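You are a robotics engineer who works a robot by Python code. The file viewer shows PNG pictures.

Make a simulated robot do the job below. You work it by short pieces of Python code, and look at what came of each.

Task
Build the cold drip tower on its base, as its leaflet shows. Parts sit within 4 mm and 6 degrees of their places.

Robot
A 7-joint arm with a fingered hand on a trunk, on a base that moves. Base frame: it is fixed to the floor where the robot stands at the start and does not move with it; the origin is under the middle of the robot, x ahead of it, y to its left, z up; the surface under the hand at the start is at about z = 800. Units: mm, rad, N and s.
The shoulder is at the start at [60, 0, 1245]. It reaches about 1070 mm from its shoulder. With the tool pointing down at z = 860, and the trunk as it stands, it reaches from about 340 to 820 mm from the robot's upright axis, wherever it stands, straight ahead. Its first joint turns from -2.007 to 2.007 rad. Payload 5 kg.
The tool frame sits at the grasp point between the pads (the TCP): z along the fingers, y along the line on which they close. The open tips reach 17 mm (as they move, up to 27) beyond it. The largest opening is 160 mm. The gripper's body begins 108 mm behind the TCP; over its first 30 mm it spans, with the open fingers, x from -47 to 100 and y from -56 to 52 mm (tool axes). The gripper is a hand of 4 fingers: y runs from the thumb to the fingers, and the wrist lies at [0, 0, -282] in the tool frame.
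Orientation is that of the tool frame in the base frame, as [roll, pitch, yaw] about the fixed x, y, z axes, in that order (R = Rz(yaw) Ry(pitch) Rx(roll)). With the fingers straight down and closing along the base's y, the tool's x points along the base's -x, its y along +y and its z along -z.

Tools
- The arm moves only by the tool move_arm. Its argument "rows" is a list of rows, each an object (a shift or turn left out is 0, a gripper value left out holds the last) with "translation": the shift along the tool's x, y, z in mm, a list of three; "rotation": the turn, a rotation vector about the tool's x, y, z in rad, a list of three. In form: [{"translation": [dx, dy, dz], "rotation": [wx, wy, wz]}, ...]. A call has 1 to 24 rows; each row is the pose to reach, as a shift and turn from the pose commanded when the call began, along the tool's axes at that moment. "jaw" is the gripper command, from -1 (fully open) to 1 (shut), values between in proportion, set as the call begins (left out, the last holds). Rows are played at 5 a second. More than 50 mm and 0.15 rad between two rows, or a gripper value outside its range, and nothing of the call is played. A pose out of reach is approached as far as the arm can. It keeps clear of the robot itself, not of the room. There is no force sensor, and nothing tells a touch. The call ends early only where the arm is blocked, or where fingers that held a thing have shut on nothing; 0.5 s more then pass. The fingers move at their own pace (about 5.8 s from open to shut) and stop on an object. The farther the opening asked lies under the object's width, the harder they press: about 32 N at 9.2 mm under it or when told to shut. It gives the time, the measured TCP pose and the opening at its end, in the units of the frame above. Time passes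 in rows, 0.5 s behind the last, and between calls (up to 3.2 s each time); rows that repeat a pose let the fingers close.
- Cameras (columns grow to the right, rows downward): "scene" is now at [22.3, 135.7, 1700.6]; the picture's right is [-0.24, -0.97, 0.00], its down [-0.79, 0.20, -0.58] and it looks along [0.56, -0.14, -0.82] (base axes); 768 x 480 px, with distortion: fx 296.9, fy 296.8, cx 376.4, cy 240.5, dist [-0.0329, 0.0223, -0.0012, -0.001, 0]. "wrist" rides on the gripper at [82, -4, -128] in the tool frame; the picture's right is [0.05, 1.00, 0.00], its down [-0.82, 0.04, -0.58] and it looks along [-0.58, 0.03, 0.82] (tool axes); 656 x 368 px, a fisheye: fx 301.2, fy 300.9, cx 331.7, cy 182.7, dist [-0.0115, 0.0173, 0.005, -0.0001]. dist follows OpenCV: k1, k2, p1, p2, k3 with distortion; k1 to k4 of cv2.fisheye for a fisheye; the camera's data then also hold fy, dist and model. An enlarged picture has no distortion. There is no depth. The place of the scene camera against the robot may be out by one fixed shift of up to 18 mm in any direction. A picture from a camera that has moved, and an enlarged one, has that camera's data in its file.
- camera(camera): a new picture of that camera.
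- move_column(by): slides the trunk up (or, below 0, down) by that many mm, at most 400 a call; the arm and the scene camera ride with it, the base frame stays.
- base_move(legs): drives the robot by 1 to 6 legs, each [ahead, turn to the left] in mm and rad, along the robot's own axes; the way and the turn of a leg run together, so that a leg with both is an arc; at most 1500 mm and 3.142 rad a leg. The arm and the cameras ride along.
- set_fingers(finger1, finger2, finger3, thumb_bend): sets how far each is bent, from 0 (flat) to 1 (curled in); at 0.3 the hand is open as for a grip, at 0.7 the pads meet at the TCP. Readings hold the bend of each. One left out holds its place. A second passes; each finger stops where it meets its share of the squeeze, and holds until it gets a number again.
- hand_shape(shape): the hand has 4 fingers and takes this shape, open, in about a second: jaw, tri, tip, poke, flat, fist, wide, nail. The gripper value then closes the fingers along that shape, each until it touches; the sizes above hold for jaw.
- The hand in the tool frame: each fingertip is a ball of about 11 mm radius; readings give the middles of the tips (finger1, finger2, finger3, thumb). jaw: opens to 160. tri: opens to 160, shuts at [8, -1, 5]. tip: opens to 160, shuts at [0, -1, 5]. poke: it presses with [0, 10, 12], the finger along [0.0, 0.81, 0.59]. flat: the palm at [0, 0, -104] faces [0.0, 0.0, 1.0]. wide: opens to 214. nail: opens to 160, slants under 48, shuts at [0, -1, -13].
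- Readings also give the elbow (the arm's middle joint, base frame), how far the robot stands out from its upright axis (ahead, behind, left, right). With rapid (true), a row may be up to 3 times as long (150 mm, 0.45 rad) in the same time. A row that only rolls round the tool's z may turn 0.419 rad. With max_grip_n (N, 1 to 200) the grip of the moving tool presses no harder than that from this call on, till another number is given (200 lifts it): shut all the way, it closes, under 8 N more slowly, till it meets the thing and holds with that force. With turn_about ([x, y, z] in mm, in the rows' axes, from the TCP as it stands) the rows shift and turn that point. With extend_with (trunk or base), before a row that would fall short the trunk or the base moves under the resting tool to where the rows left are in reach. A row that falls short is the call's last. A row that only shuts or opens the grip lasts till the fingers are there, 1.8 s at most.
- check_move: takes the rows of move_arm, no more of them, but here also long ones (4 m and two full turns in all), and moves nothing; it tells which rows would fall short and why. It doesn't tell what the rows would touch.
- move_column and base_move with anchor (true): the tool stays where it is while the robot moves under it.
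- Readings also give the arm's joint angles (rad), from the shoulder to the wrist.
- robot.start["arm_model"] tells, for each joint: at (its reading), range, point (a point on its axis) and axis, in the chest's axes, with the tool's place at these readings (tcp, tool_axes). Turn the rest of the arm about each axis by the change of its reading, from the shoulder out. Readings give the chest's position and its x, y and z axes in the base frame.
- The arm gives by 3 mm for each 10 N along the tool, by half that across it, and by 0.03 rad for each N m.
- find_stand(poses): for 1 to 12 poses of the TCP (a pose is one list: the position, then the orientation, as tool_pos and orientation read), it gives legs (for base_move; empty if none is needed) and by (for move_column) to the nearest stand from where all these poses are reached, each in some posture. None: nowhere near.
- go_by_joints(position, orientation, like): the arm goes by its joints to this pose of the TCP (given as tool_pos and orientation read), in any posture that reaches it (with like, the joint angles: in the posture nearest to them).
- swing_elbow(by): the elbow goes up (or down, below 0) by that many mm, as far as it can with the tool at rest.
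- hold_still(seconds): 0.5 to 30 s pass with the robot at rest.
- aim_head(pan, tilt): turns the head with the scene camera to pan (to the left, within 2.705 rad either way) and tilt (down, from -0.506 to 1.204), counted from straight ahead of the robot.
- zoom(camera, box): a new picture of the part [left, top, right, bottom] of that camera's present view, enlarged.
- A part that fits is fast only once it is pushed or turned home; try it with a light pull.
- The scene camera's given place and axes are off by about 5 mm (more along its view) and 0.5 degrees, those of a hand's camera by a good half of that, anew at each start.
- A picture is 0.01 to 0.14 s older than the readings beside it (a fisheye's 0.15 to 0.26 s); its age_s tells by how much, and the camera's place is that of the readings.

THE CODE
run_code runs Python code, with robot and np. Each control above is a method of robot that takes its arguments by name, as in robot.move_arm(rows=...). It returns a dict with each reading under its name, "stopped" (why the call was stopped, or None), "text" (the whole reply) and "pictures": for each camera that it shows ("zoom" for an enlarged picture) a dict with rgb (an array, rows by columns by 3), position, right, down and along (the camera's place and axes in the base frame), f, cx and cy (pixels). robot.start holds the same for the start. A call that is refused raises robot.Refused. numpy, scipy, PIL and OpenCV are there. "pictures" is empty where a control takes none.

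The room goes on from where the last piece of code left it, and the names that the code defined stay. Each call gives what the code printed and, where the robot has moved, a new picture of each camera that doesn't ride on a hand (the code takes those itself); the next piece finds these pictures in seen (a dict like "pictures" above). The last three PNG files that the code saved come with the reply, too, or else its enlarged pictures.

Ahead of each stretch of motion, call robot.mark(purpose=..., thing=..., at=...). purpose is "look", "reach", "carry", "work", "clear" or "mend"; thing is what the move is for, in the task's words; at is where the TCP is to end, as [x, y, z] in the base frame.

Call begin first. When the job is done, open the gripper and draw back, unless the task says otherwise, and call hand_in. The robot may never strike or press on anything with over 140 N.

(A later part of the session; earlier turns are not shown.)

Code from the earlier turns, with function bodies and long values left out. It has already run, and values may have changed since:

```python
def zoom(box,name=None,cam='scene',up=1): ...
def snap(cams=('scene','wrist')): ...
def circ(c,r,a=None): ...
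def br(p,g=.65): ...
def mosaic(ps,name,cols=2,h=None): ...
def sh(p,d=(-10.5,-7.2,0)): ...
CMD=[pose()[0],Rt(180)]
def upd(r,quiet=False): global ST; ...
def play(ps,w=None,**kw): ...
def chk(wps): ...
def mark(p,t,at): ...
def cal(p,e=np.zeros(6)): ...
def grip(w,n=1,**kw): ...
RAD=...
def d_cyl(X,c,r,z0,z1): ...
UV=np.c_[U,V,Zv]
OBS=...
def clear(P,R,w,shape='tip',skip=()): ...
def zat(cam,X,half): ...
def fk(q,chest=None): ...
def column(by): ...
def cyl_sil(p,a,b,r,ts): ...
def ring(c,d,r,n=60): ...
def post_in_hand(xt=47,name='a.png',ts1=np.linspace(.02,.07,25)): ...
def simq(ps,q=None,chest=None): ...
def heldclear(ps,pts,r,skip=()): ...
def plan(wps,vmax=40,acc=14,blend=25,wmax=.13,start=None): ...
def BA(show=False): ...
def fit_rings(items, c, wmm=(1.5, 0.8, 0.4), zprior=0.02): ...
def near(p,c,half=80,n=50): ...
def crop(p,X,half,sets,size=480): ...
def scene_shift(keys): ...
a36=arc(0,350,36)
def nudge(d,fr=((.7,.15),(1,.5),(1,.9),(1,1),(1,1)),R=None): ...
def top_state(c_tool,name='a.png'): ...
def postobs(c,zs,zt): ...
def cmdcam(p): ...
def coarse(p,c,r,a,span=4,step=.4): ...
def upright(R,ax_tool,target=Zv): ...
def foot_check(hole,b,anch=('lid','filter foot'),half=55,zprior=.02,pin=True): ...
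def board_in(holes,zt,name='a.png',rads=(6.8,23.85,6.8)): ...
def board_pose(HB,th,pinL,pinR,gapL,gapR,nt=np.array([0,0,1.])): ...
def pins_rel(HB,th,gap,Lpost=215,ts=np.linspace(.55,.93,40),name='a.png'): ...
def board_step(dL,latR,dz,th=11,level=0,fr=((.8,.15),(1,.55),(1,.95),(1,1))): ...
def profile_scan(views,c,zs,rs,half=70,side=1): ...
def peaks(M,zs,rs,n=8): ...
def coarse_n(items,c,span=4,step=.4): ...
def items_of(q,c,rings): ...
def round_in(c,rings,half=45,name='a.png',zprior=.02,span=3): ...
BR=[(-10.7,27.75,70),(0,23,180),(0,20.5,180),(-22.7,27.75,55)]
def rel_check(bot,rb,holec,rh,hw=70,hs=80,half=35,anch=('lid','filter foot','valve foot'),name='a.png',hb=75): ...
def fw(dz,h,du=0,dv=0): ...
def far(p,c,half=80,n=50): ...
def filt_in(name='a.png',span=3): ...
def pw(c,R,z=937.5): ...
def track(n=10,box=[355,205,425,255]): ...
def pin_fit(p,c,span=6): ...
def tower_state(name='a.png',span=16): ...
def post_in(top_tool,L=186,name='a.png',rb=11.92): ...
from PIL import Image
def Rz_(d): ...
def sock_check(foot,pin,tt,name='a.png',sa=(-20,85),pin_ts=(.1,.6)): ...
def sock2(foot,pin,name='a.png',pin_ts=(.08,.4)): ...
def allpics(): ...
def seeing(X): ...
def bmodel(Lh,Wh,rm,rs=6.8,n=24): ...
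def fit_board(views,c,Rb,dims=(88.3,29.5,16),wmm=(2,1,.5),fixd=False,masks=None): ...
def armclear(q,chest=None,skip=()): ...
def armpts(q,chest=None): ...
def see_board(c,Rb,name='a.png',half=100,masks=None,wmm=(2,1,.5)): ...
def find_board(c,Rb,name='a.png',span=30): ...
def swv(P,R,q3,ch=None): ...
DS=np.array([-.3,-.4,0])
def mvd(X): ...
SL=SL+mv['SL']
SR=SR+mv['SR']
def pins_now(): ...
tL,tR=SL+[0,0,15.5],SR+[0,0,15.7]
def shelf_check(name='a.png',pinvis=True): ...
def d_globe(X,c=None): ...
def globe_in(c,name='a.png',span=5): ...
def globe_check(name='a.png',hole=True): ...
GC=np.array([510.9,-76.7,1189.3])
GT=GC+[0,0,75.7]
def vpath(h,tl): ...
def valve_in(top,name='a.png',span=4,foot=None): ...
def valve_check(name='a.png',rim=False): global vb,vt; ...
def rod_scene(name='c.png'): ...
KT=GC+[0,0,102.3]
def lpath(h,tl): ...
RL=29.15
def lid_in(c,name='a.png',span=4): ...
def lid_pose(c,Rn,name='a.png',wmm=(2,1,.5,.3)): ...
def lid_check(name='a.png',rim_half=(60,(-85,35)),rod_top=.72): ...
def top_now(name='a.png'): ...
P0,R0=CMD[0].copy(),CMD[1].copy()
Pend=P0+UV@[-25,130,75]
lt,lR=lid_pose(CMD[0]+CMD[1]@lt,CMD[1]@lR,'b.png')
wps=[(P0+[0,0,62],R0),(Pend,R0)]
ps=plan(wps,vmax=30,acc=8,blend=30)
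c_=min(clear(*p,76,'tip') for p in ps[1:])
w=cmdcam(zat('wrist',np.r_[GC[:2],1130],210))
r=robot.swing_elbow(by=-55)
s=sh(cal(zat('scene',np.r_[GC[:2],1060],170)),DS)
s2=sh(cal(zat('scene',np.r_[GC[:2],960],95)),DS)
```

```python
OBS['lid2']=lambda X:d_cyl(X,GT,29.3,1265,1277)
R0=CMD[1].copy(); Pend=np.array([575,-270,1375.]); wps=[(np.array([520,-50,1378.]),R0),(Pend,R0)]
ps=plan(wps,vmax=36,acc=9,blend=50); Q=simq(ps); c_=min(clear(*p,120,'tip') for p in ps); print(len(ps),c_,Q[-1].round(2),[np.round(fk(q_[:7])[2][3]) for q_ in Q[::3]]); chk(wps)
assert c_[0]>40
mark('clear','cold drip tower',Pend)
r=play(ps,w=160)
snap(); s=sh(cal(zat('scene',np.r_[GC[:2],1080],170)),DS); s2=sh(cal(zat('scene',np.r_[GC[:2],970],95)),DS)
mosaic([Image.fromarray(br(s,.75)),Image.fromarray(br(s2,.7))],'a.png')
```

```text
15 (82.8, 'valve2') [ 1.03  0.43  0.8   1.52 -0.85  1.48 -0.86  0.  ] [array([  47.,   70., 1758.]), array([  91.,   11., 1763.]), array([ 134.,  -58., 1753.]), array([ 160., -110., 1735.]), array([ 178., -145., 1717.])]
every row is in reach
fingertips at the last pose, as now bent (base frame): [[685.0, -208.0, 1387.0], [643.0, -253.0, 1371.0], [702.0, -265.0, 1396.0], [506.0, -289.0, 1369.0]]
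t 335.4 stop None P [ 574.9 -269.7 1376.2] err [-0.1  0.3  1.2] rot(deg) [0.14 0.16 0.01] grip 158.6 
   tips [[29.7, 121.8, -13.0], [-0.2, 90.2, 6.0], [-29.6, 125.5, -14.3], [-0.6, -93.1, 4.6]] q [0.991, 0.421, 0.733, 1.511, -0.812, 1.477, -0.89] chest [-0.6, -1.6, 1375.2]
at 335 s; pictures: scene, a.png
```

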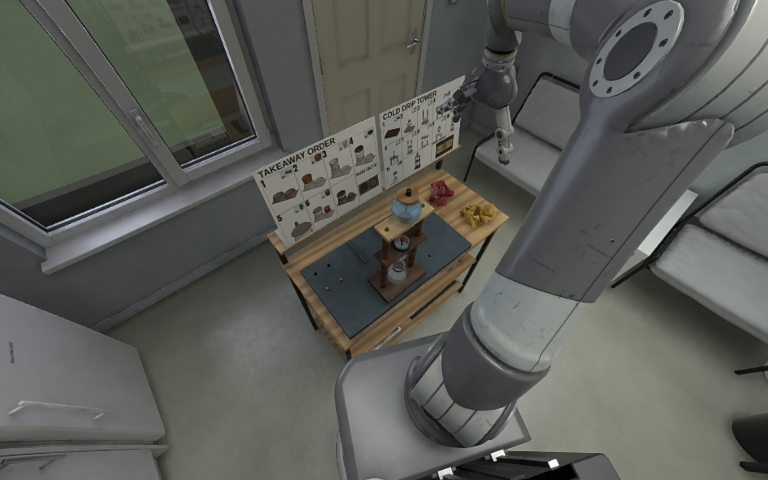

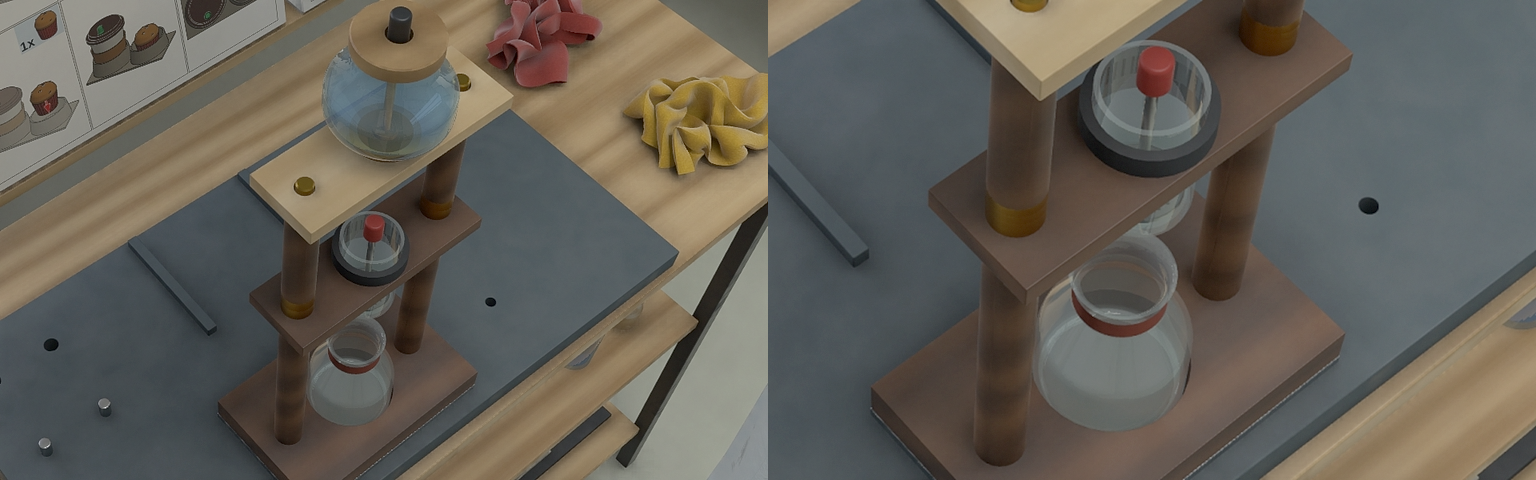

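```python
snap(); ims=[]; M_={}
def meas(nm,c,rings,half=None,span=3):
    c=np.array(c,float); half=half or max(r_ for _,r_,_ in rings)*1.35+6; p=sh(cal(zat('scene',c,half)),DS)
    its=[(p,dz,r_,a36 if h>=180 else (near(p,c,h) if h>0 else far(p,c,-h))) for dz,r_,h in rings]; x,e=fit_rings(its,coarse_n(its,c,span,.25),wmm=(.6,.3),zprior=30); M_[nm]=x
    ims.append(crop(p,c,half,[circ(x+[0,0,dz],r_,a[::2] if len(a)>40 else a) for _,dz,r_,a in its],300)); return x
fL=meas('long post L foot',[*SL[:2],850.9],[(0,11.92,80)]); fR=meas('long post R foot',[*SR[:2],850.9],[(0,11.92,80)]); ax0=(fL+fR)/2
meas('short post L foot',[*SL[:2],1049],[(0,12,80)]); meas('short post R foot',[*SR[:2],1049],[(0,12,80)])
meas('pin L',tL,[(0,4.9,180)],span=2); meas('pin R',tR,[(0,4.9,180)],span=2)
meas('basket',[*ax0[:2],1071.6],BR); meas('filter knob',[*ax0[:2],1088.5],[(0,7,-85)])
meas('globe floor',GC,[(0,17.93,180)]); meas('lid',GT+[0,0,11.4],[(0,8.42,100),(-10.8,RL,75)]); meas('valve knob',KT-[0,0,1.2],[(0,6.5,-85)])
p=sh(cal(zat('scene',[*ax0[:2],935],34)),DS); zs=np.arange(905,960,.5); rs=np.arange(15,30,.25); print(peaks(profile_scan([p],ax0,zs,rs),zs,rs,5))
ims.append(crop(sh(cal(zat('scene',[*ax0[:2],885],58)),DS),[*ax0[:2],885],58,[circ([*ax0[:2],850.9],RAD['baseC'],a36)],300))
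for k,x in M_.items():
    ref=fL if ' L' in k else fR if ' R' in k else ax0; print('%-18s'%k,(x-ref)[:2].round(1))
mosaic(ims,'a.png',cols=4)
```

```text
[(909.5, 21.25, 1.43), (920.0, 21.25, 1.21), (929.5, 24.0, 0.92), (925.0, 19.5, 0.82), (933.5, 23.0, 0.8)]
long post L foot   [0. 0.]
long post R foot   [0. 0.]
short post L foot  [-0.7 -0.8]
short post R foot  [-0.7 -0.7]
pin L              [-0.8 -1.5]
pin R              [-1.  -1.3]
basket             [-1.  -1.9]
filter knob        [-0.9 -2.5]
globe floor        [-1.  -1.2]
lid                [-0.6 -2. ]
valve knob         [ 0.7 -2.3]
at 335 s; pictures: a.png
```

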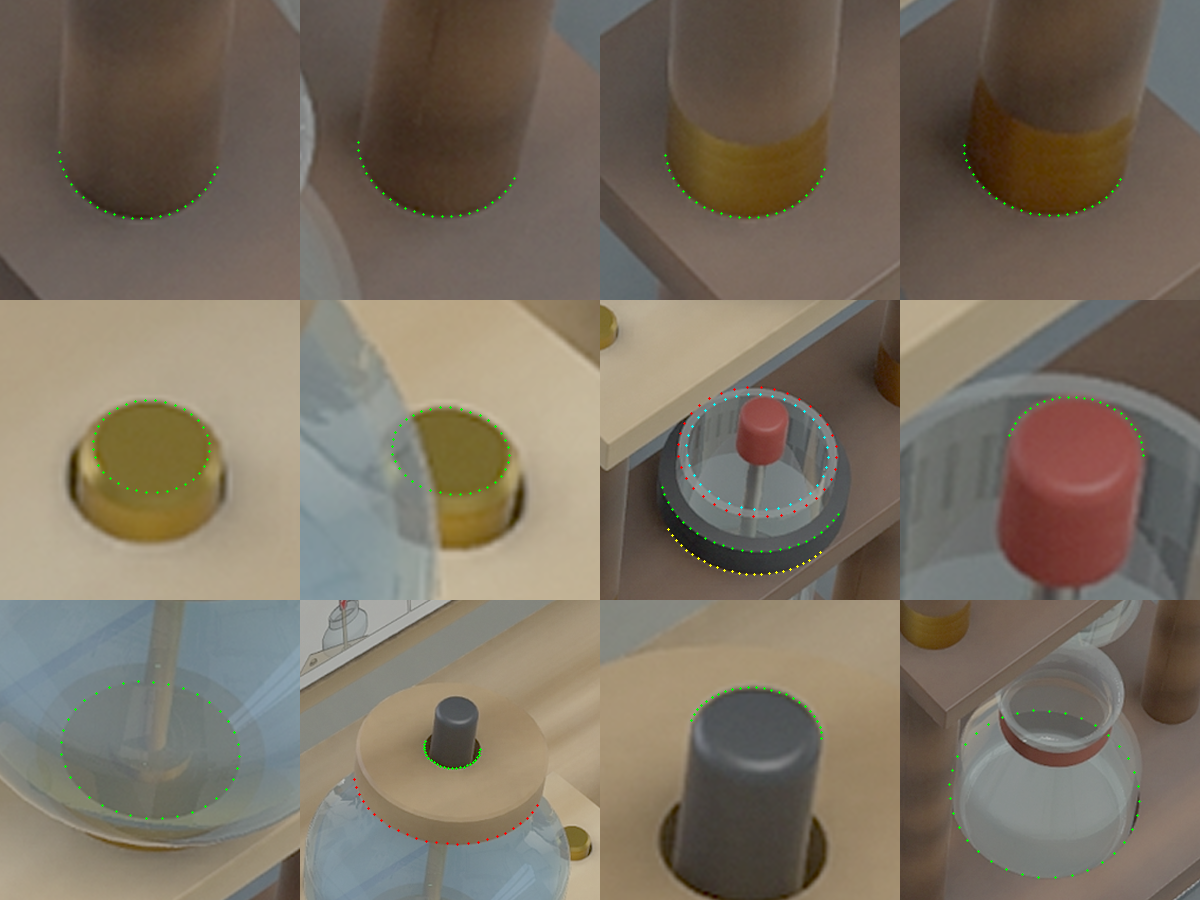

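```python
ims=[]; x=meas('carafe',[*ax0[:2],920],[(0,21.25,75),(-10.5,21.25,75)]); print('carafe',(x-ax0)[:2].round(1))
fin=UV@[700,-660,1040]; ims.append(Image.fromarray(br(zoom([398,140,438,176],cam='scene'),.7)))
mosaic(ims,'a.png')
```

```text
carafe [ 0.1 -0.4]
at 335 s; pictures: a.png
```

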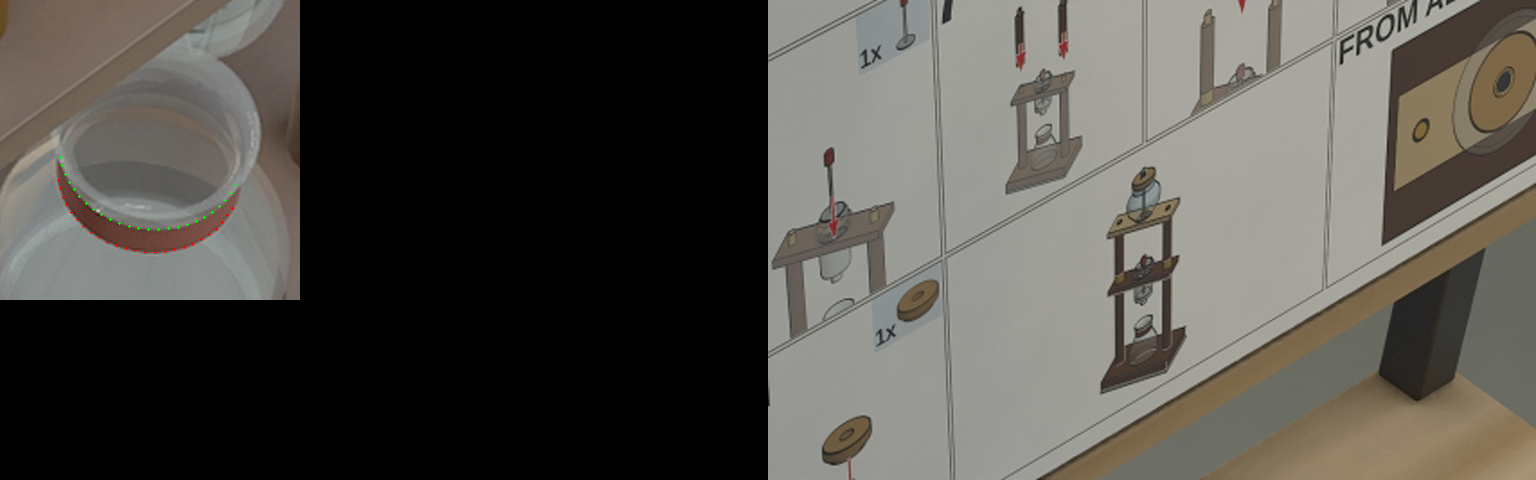

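Request:
hand_in()

```text
Handed in.
```

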